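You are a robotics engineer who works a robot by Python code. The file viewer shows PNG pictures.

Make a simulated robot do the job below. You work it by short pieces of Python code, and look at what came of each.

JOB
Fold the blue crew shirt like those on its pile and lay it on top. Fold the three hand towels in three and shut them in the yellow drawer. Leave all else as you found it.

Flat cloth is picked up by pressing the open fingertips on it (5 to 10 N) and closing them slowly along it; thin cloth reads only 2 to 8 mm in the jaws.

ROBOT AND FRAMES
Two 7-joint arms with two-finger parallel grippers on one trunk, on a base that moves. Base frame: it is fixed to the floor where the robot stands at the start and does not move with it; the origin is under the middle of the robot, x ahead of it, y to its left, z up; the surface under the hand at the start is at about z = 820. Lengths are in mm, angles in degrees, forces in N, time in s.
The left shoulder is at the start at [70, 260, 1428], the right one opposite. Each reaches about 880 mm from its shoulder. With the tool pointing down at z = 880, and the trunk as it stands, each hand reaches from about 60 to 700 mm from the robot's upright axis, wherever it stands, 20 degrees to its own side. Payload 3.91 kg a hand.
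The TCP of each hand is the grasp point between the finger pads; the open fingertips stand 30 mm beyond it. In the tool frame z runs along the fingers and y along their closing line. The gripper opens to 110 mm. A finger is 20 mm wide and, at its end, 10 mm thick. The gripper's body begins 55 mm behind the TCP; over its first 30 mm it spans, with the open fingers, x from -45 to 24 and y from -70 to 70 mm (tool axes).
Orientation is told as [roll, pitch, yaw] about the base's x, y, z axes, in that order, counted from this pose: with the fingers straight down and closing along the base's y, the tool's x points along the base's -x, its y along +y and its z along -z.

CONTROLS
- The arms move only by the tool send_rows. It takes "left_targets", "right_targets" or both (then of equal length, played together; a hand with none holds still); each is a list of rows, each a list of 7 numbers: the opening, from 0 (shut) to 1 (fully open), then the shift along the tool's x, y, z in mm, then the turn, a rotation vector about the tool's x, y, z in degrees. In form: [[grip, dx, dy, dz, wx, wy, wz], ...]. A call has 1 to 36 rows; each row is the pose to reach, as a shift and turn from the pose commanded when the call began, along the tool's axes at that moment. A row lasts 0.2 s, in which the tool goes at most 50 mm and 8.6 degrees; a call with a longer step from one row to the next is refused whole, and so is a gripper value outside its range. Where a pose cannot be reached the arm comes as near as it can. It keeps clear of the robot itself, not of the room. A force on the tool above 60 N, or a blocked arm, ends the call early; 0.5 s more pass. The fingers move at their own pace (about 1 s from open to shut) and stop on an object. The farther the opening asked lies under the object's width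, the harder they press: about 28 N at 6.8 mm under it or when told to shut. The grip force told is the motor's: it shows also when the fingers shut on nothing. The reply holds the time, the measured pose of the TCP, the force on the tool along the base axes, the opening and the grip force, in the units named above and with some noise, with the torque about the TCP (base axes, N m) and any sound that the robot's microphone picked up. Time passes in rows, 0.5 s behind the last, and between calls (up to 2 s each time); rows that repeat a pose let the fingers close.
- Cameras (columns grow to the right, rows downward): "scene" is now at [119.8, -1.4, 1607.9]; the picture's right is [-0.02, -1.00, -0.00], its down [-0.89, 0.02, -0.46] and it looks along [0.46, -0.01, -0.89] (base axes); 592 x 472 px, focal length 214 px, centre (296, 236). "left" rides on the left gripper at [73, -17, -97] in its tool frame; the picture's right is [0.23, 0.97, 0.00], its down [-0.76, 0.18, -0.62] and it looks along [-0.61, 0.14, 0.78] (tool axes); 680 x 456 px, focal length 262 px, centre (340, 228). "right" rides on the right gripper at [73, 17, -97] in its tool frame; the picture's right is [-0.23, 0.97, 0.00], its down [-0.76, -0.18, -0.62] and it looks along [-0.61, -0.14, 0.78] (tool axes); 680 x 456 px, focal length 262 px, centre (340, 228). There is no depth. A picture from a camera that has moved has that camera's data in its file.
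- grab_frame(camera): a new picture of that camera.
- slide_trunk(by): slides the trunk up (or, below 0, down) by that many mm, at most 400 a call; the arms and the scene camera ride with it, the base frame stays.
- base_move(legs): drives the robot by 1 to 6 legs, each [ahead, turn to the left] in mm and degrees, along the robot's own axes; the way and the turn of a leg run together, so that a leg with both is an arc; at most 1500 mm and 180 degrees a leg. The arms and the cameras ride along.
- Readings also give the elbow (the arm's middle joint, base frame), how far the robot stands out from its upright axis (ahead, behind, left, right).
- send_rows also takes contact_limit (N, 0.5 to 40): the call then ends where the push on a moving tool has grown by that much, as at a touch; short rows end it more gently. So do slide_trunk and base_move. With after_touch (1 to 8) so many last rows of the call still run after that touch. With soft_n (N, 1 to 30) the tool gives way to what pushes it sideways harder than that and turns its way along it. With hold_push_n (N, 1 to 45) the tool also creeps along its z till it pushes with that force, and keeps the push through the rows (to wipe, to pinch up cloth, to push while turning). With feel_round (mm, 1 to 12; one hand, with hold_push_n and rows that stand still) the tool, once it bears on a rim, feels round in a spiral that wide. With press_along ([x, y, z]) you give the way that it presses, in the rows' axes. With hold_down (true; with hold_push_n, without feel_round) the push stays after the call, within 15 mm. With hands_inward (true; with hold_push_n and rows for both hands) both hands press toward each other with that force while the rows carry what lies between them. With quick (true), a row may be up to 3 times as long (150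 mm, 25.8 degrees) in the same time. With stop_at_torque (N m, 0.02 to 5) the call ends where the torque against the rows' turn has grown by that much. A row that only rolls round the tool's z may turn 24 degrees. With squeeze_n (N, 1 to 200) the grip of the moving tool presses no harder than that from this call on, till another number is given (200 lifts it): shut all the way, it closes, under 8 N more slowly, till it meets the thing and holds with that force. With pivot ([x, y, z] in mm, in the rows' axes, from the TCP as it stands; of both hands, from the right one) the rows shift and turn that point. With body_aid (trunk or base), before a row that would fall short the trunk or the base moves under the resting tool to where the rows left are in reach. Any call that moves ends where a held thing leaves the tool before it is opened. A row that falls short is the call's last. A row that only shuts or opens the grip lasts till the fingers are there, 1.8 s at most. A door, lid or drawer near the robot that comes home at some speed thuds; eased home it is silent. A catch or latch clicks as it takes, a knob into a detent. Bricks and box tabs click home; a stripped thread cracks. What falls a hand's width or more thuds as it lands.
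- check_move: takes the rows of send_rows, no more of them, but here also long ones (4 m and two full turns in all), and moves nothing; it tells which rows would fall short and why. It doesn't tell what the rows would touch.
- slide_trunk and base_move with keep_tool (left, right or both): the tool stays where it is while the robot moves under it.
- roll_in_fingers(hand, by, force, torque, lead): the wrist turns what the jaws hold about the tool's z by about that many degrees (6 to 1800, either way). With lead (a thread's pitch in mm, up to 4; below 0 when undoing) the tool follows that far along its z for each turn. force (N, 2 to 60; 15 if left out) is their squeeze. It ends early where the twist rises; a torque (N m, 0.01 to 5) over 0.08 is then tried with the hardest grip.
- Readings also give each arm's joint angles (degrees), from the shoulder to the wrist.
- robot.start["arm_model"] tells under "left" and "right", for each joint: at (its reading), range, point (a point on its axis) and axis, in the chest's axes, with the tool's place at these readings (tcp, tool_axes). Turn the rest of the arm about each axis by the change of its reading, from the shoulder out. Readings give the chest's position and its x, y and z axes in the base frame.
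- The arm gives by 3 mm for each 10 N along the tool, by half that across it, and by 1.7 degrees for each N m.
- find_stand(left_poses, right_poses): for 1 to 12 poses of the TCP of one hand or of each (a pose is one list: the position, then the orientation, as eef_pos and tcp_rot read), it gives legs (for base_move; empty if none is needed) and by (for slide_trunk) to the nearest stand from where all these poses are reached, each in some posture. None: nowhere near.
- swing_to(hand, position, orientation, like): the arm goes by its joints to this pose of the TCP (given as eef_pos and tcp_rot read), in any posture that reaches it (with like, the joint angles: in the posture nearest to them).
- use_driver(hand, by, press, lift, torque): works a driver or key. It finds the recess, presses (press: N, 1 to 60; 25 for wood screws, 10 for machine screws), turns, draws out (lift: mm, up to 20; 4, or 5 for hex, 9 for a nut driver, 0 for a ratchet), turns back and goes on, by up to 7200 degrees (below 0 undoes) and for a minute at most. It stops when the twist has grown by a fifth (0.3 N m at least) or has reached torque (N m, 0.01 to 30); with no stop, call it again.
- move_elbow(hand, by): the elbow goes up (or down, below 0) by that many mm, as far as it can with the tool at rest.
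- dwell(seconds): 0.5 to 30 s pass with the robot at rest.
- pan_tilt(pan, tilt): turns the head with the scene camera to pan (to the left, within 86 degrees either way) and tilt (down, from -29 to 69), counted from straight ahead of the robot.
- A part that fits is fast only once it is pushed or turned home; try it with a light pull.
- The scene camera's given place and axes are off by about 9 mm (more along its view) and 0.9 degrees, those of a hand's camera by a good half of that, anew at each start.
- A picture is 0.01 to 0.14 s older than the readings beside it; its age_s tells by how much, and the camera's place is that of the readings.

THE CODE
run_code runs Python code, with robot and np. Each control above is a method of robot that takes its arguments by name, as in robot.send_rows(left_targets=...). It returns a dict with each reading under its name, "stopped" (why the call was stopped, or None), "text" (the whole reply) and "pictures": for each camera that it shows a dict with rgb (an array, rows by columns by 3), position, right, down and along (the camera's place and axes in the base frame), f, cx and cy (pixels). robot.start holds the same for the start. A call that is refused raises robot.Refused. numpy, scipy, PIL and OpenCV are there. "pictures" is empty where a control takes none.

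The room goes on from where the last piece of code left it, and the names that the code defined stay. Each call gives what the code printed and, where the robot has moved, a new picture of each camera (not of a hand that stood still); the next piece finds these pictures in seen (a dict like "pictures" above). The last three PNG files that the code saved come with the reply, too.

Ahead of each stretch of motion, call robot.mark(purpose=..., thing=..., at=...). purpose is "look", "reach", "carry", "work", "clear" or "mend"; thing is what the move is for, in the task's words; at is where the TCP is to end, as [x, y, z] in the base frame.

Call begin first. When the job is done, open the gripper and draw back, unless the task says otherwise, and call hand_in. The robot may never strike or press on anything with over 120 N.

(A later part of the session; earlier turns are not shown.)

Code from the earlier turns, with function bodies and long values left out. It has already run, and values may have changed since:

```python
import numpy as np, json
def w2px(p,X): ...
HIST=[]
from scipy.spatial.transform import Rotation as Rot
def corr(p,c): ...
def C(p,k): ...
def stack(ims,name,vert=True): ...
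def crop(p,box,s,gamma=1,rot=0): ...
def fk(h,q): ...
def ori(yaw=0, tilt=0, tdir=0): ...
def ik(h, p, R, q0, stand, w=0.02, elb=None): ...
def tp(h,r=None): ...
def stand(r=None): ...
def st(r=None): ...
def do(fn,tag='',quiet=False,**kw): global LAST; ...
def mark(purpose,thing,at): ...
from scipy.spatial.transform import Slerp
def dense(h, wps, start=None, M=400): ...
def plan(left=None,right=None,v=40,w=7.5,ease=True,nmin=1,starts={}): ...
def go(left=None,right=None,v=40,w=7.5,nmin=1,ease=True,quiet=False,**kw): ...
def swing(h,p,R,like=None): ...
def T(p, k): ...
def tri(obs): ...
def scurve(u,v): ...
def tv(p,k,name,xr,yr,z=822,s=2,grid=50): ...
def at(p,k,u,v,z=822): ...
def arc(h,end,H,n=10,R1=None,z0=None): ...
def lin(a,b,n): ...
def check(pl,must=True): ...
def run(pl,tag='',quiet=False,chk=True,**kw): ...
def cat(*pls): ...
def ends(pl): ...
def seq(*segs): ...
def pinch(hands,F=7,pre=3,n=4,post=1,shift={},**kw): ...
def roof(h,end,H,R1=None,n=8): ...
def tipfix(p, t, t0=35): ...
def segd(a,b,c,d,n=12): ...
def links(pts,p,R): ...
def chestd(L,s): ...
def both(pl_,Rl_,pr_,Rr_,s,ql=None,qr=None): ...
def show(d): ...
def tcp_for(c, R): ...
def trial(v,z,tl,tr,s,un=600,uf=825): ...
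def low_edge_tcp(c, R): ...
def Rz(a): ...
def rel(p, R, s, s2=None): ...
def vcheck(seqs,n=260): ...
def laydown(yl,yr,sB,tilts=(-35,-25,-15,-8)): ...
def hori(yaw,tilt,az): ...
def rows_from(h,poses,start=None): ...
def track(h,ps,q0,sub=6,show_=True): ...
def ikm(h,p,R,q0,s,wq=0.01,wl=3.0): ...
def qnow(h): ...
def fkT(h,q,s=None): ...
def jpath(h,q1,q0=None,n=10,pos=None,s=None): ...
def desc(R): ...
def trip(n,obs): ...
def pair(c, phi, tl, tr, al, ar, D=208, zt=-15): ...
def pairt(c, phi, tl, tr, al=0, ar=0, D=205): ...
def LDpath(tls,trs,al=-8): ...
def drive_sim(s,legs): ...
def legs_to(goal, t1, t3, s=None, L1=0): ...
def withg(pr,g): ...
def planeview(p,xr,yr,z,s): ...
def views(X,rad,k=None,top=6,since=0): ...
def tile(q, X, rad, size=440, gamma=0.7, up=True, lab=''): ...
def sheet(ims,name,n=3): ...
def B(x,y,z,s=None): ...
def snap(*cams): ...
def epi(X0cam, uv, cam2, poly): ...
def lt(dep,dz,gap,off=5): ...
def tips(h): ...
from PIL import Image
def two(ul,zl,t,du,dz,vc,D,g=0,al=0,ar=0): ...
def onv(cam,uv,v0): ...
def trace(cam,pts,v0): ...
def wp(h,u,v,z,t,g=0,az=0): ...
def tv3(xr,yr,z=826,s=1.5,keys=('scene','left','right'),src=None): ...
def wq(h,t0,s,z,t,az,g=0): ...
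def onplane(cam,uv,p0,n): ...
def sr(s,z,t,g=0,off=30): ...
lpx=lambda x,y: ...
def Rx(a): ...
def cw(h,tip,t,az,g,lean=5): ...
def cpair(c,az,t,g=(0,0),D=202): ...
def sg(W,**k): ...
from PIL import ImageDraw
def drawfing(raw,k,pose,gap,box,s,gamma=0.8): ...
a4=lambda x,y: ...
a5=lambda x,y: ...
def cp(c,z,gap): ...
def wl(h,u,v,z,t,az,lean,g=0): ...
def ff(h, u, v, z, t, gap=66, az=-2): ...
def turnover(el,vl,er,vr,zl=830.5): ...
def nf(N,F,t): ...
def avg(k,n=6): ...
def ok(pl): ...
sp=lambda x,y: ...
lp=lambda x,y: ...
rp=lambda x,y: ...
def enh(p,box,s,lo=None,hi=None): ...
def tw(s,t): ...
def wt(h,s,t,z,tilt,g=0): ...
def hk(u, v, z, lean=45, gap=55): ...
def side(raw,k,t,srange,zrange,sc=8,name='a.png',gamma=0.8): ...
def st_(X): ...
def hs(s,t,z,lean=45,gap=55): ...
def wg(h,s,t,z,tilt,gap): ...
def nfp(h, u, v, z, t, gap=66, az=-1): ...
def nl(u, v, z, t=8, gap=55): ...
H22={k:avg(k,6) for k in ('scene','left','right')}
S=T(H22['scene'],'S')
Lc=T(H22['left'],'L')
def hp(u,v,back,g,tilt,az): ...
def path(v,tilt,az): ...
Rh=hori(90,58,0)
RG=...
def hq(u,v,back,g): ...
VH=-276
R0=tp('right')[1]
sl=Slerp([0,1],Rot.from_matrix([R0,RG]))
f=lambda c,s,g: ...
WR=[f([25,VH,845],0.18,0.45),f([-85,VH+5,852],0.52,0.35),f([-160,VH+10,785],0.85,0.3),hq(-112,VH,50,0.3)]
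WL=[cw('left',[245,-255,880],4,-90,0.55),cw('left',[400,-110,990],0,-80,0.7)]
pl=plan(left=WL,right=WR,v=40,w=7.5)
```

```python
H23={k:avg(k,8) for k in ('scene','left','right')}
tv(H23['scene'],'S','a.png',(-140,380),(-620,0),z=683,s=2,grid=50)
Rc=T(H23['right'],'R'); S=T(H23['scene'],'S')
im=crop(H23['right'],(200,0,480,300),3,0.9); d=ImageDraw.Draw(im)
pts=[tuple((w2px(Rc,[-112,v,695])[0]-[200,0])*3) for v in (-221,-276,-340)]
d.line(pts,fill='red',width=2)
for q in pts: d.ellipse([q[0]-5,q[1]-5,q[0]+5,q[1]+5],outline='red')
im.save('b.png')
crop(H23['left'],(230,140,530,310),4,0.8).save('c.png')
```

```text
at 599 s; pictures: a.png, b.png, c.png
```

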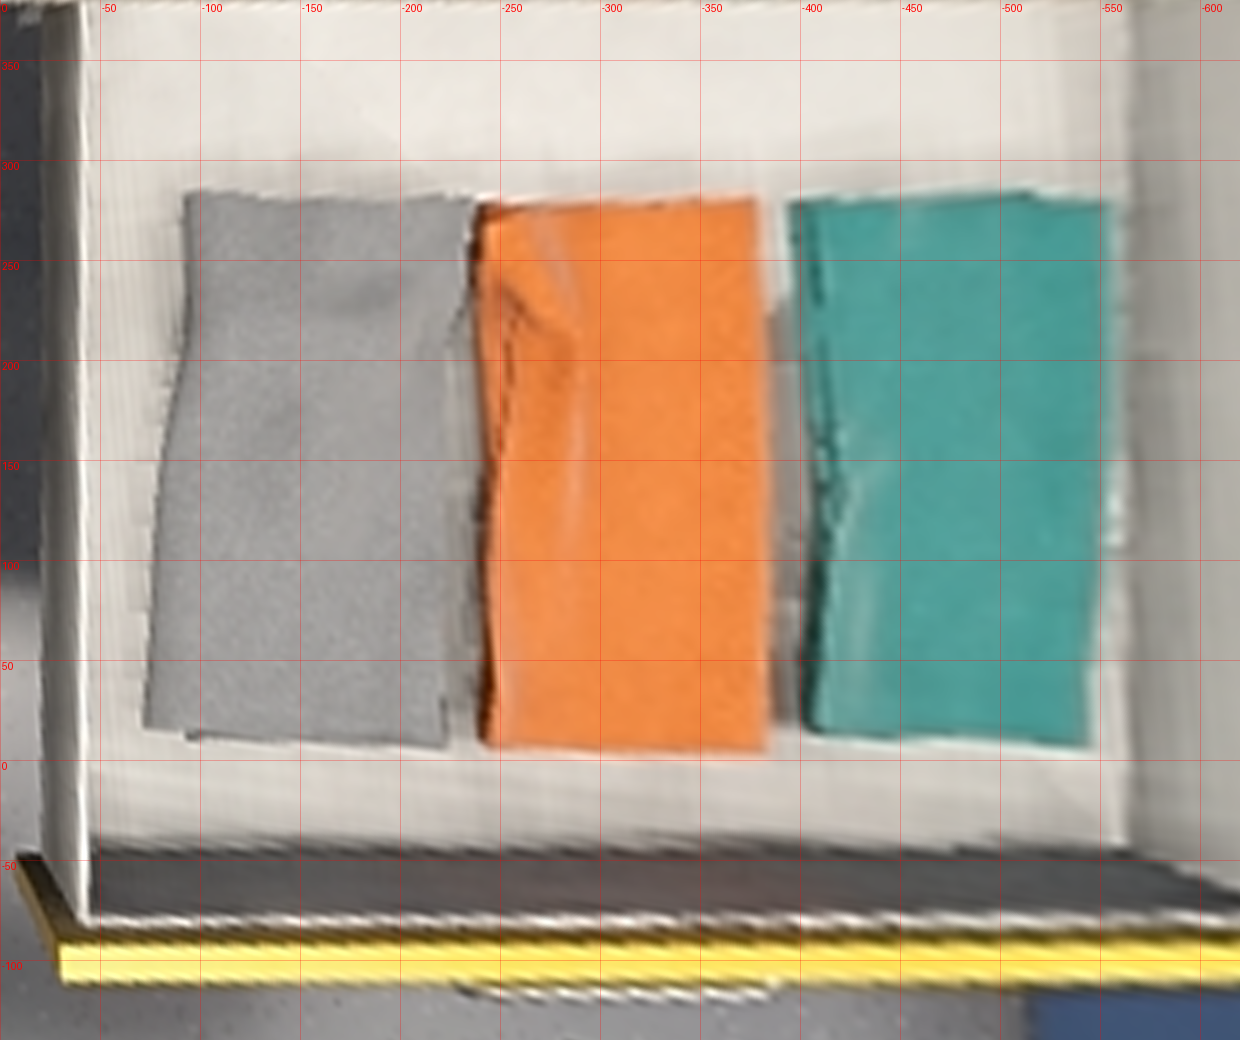

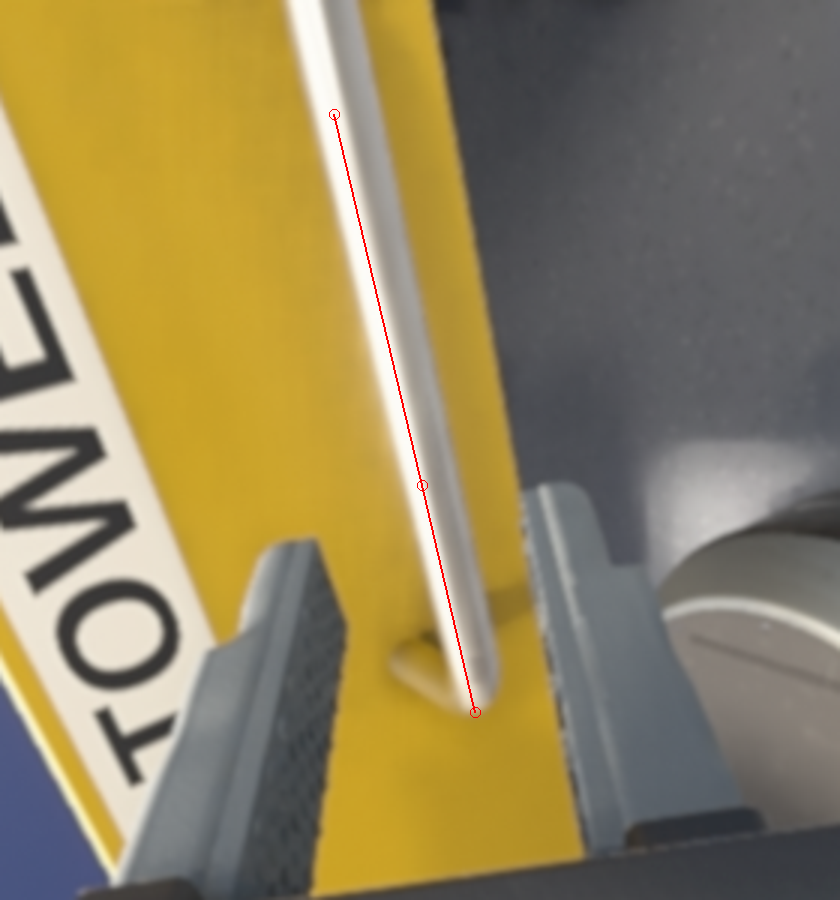

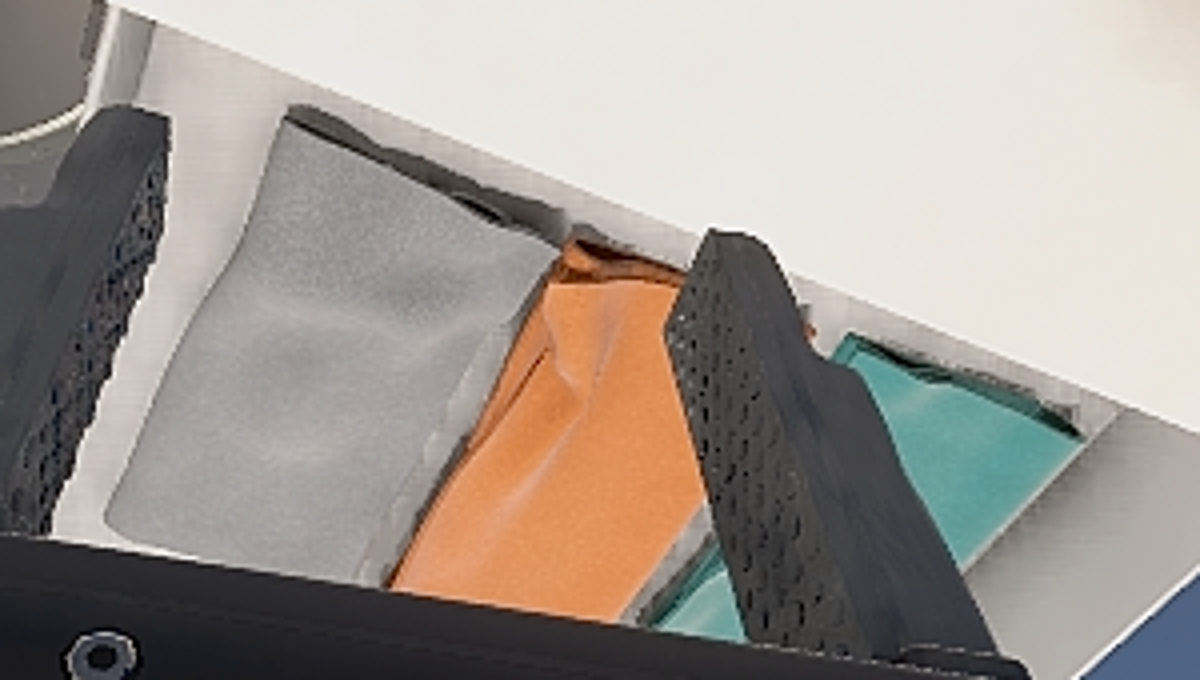

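```python
mark('reach','yellow drawer',hq(-112,VH,0,0.3)[0])
pl=plan(right=[hq(-112,VH,0,0.3)],v=18)
pl['right']+= [hq(-112,VH,0,0)]
r=run(pl,squeeze_n=25)
if not r['stopped'] and 8<r['right_finger_gap']<15:
    p,R=tp('right'); PH0=p.copy()
    tgt=(p+[408,0,0],R,0)
    mark('work','yellow drawer',tgt[0])
    pl=plan(right=[tgt],v=24)
    r=run(pl,soft_n=8)
```

```text
check n=5: every row is in reach
t 601.4 stopped None stand [ 188.8  246.6  -89.6 1277.9]
  left [ 397.8 -110.  1019.2] [   0.1    5.1 -170.1] F [ 0.4 -0.1 -0.5] gap 76.5 gf 0.1 elb [ 581. -160. 1386.] q [110.0, 24.0, -116.0, 140.0, -69.0, 1.0, 121.0]
  right [-121.4 -274.6  701.4] [-58.6   5.9  80.6] F [ 0.5 -0.5 -0.7] gap 11.8 gf 22.4 elb [-270.  -52. 1047.] q [46.0, 36.0, -112.0, 41.0, 14.0, 54.0, -42.0]
   right joints allow a turn about the tool's z of: [270.0, -160.0] | stops so far: 1
check n=19: every row is in reach
t 605.6 stopped None stand [ 188.3  246.8  -89.5 1277.8]
  left [ 397.4 -109.9 1019.3] [   0.1    5.2 -170.1] F [ 0.4 -0.1 -0.2] gap 76.5 gf 0.1 elb [ 581. -160. 1386.] q [110.0, 24.0, -116.0, 140.0, -69.0, 1.0, 121.0]
  right [ 283.5 -275.   701.4] [-58.3   6.1  80.7] F [-4.7  0.6  0.2] gap 11.8 gf 22.3 elb [ -52.  -97. 1014.] q [47.0, 2.0, -109.0, 44.0, 2.0, 17.0, -40.0]
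   right joints allow a turn about the tool's z of: [290.0, -160.0] | stops so far: 1
at 606 s; pictures: scene, right
```

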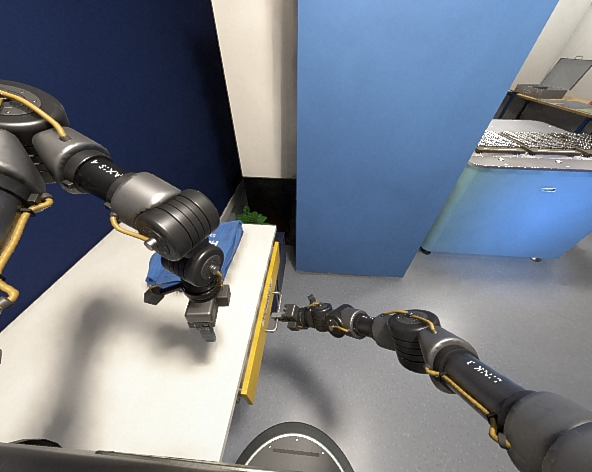

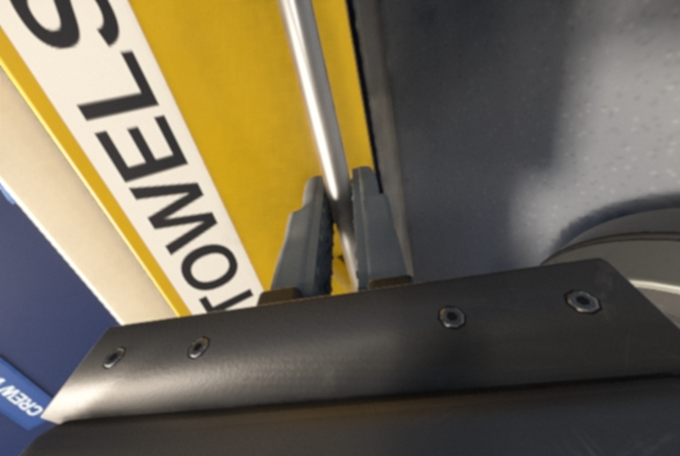

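```python
p,R=tp('right')
pl={'right':[(p+[d,0,0],R,0) for d in (5,10,15,19,23,26,29,32,35)]}
mark('work','yellow drawer',p+[27,0,0])
r=run(pl,contact_limit=13)
print(r['text'][-600:]); print('travel',tp('right')[0]-PH0)
```

```text
check n=9: every row is in reach
t 607.9 stopped stopped in row 9 (right hand): the force on the tool changed by as much as was asked; the commanded pose now lies on the row's line, as far along as the tool got stand [ 188.1  247.   -89.5 1277.9]
  left [ 397.5 -109.5 1019.5] [   0.1    5.1 -170. ] F [ 0.8  0.6 -0.3] gap 76.5 gf 0.0 elb [ 581. -160. 1386.] q [110.0, 24.0, -116.0, 140.0, -69.0, 1.0, 121.0]
  right [ 308.8 -275.1  701.3] [-58.2   6.2  80.6] F [-3.6  0.4  0.4] gap 11.8 gf 22.5 elb [ -24.  -93. 1012.] q [47.0, -2.0, -108.0, 40.0, 1.0, 18.0, -40.0]
   right joints allow a turn about the tool's z of: [270.0, -170.0] | heard: click | stops so far: 1 | stopped in row 9 (right hand): the force on the tool changed by as much as was asked; the commanded pose now lies on the row's line, as far along as the tool got
 1.2, 17.9, -40.4]
right_elbow: [-53.0, -80.0, 1012.0]
right joints allow a turn about the tool's z of: [270.0, -170.0]
trunk travel left (down, up): [-788.0, 152.0]
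robot x, y, heading: [256.8, 175.2, -108.3]
stands out: [600.0, 280.0, 470.0, 320.0]
chest position: [257.7, 173.2, 1277.9]
chest axes: [[-0.3142, -0.9493, 0.0003], [0.9493, -0.3142, 0.0006], [-0.0005, 0.0005, 1.0]]
head pan, tilt: [5.1, 42.0]
heard: click
stops so far: 1
stopped in row 9 (right hand): the force on the tool changed by as much as was asked; the commanded pose now lies on the row's line, as far along as the tool got
travel [430.208072    -0.48454755  -0.1       ]
at 608 s; pictures: scene, right
```

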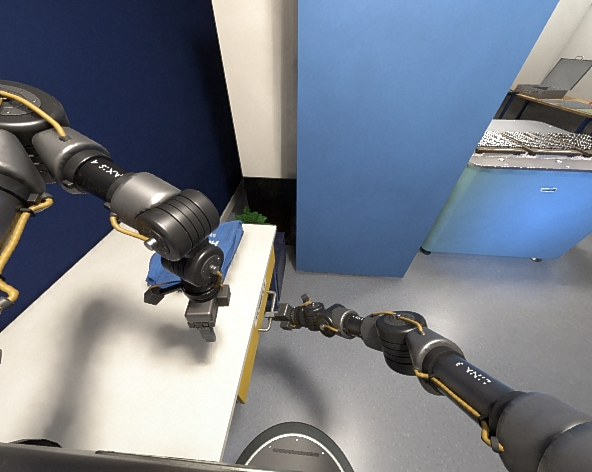

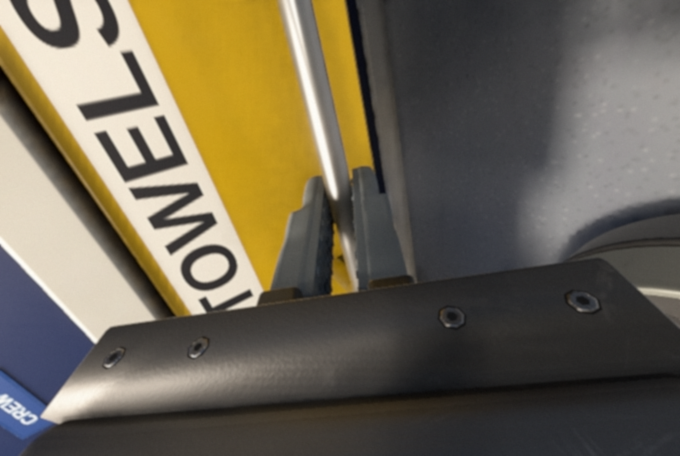

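```python
p,R=tp('right')
Rend=Slerp([0,1],Rot.from_matrix([R,hori(90,30,-30)]))(0.9).as_matrix()
pl=seq(dict(right=[(p,R,0.3)],ease=False),dict(right=[(p-R[:,2]*45,R,0.32),(np.array([130,-195,900.]),Rend,1.0)],v=36))
mark('clear','yellow drawer',[130,-195,900])
r=run(pl)
H24={k:avg(k,6) for k in ('scene','left','right')}
crop(H24['scene'],(110,190,330,440),4,0.9).save('a.png')
crop(H24['left'],(480,0,680,240),4,0.8).save('b.png')
```

```text
check n=11: every row is in reach
t 611.7 stopped None stand [ 188.8  246.5  -89.6 1278.5]
  left [ 397.3 -110.1 1019.3] [   0.1    5.1 -170.1] F [ 0.2  0.3 -0.1] gap 76.5 gf 0.2 elb [ 580. -162. 1386.] q [110.0, 24.0, -116.0, 140.0, -69.0, 1.0, 121.0]
  right [ 130.1 -194.8  899.3] [-33.2   0.   62.4] F [ 0.1 -0.6 -0.8] gap 110.0 gf 0.1 elb [-235. -152. 1175.] q [74.0, 31.0, -104.0, 119.0, -41.0, -33.0, 8.0]
   right joints allow a turn about the tool's z of: [170.0, -190.0] | stops so far: 1
at 612 s; pictures: scene, right, a.png, b.png
```

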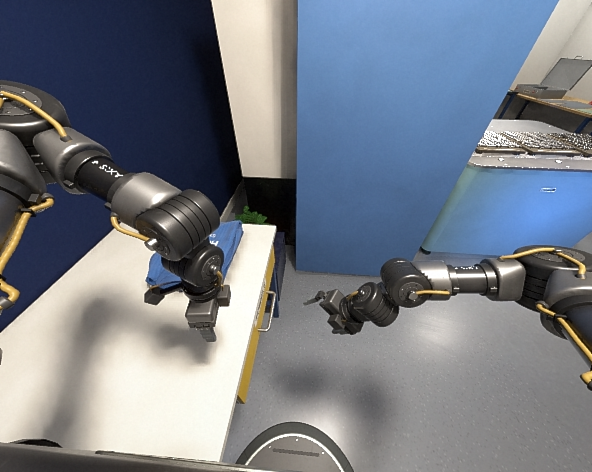

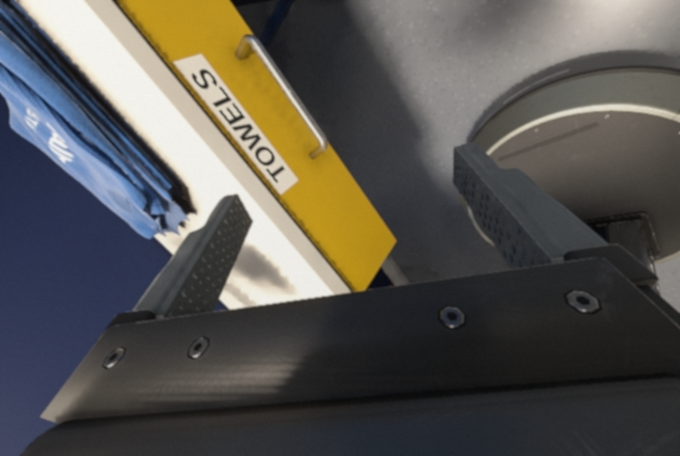

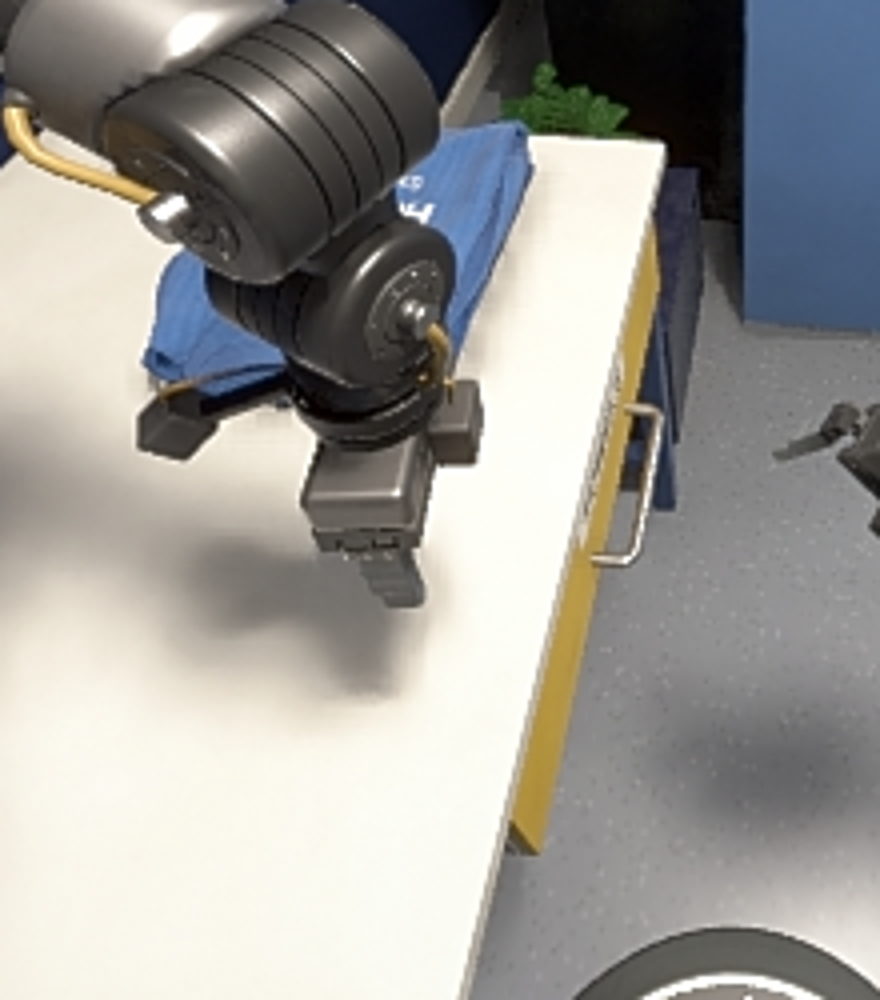

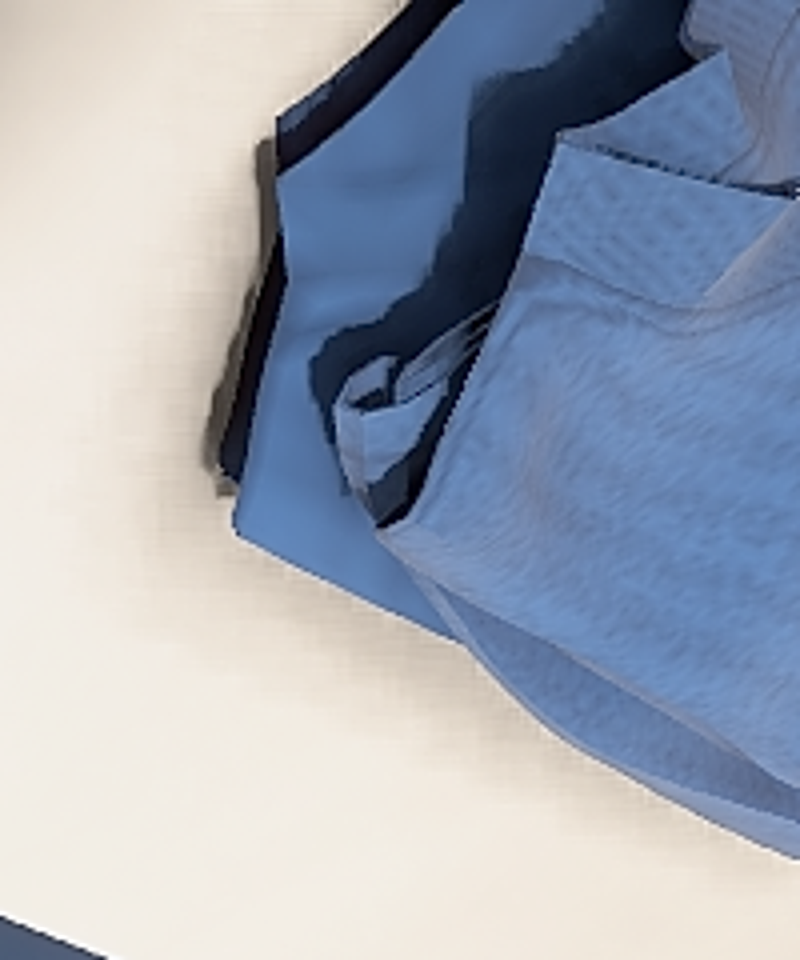

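```python
S=T(H24['scene'],'S'); Rc=T(H24['right'],'R')
trip('handle near end',[(S,(110+634/4,190+561/4)),(Rc,(324,146))]); trip('handle far end',[(S,(110+657/4,190+413/4)),(Rc,(249,39))])
for tag,rr in HIST[::-1]:
    if tag=='base_move': p584=rr['pictures']; break
print(list(p584))
ims=[]
if 'scene' in p584:
    tv(p584['scene'],'S','t.png',(420,840),(-680,-190),z=875,s=1.6,grid=50); ims.append(Image.open('t.png').copy())
tv(H24['scene'],'S','t.png',(420,840),(-680,-190),z=875,s=1.6,grid=50); ims.append(Image.open('t.png').copy())
stack(ims,'t.png',False)
```

```text
handle near end [ 317.2 -222.8  697.3] [[-0.1, -0.2], [0.6, 0.2]]
handle far end [ 321.2 -379.1  694.1] [[0.0, -0.1], [0.4, 0.3]]
[]
at 612 s; pictures: t.png
```

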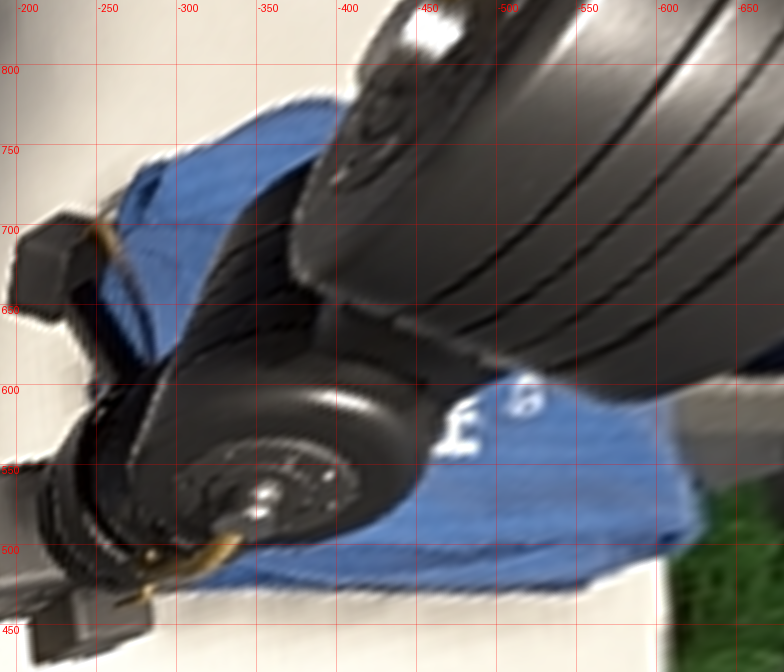

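Request:
hand_in()

```text
Handed in.
```

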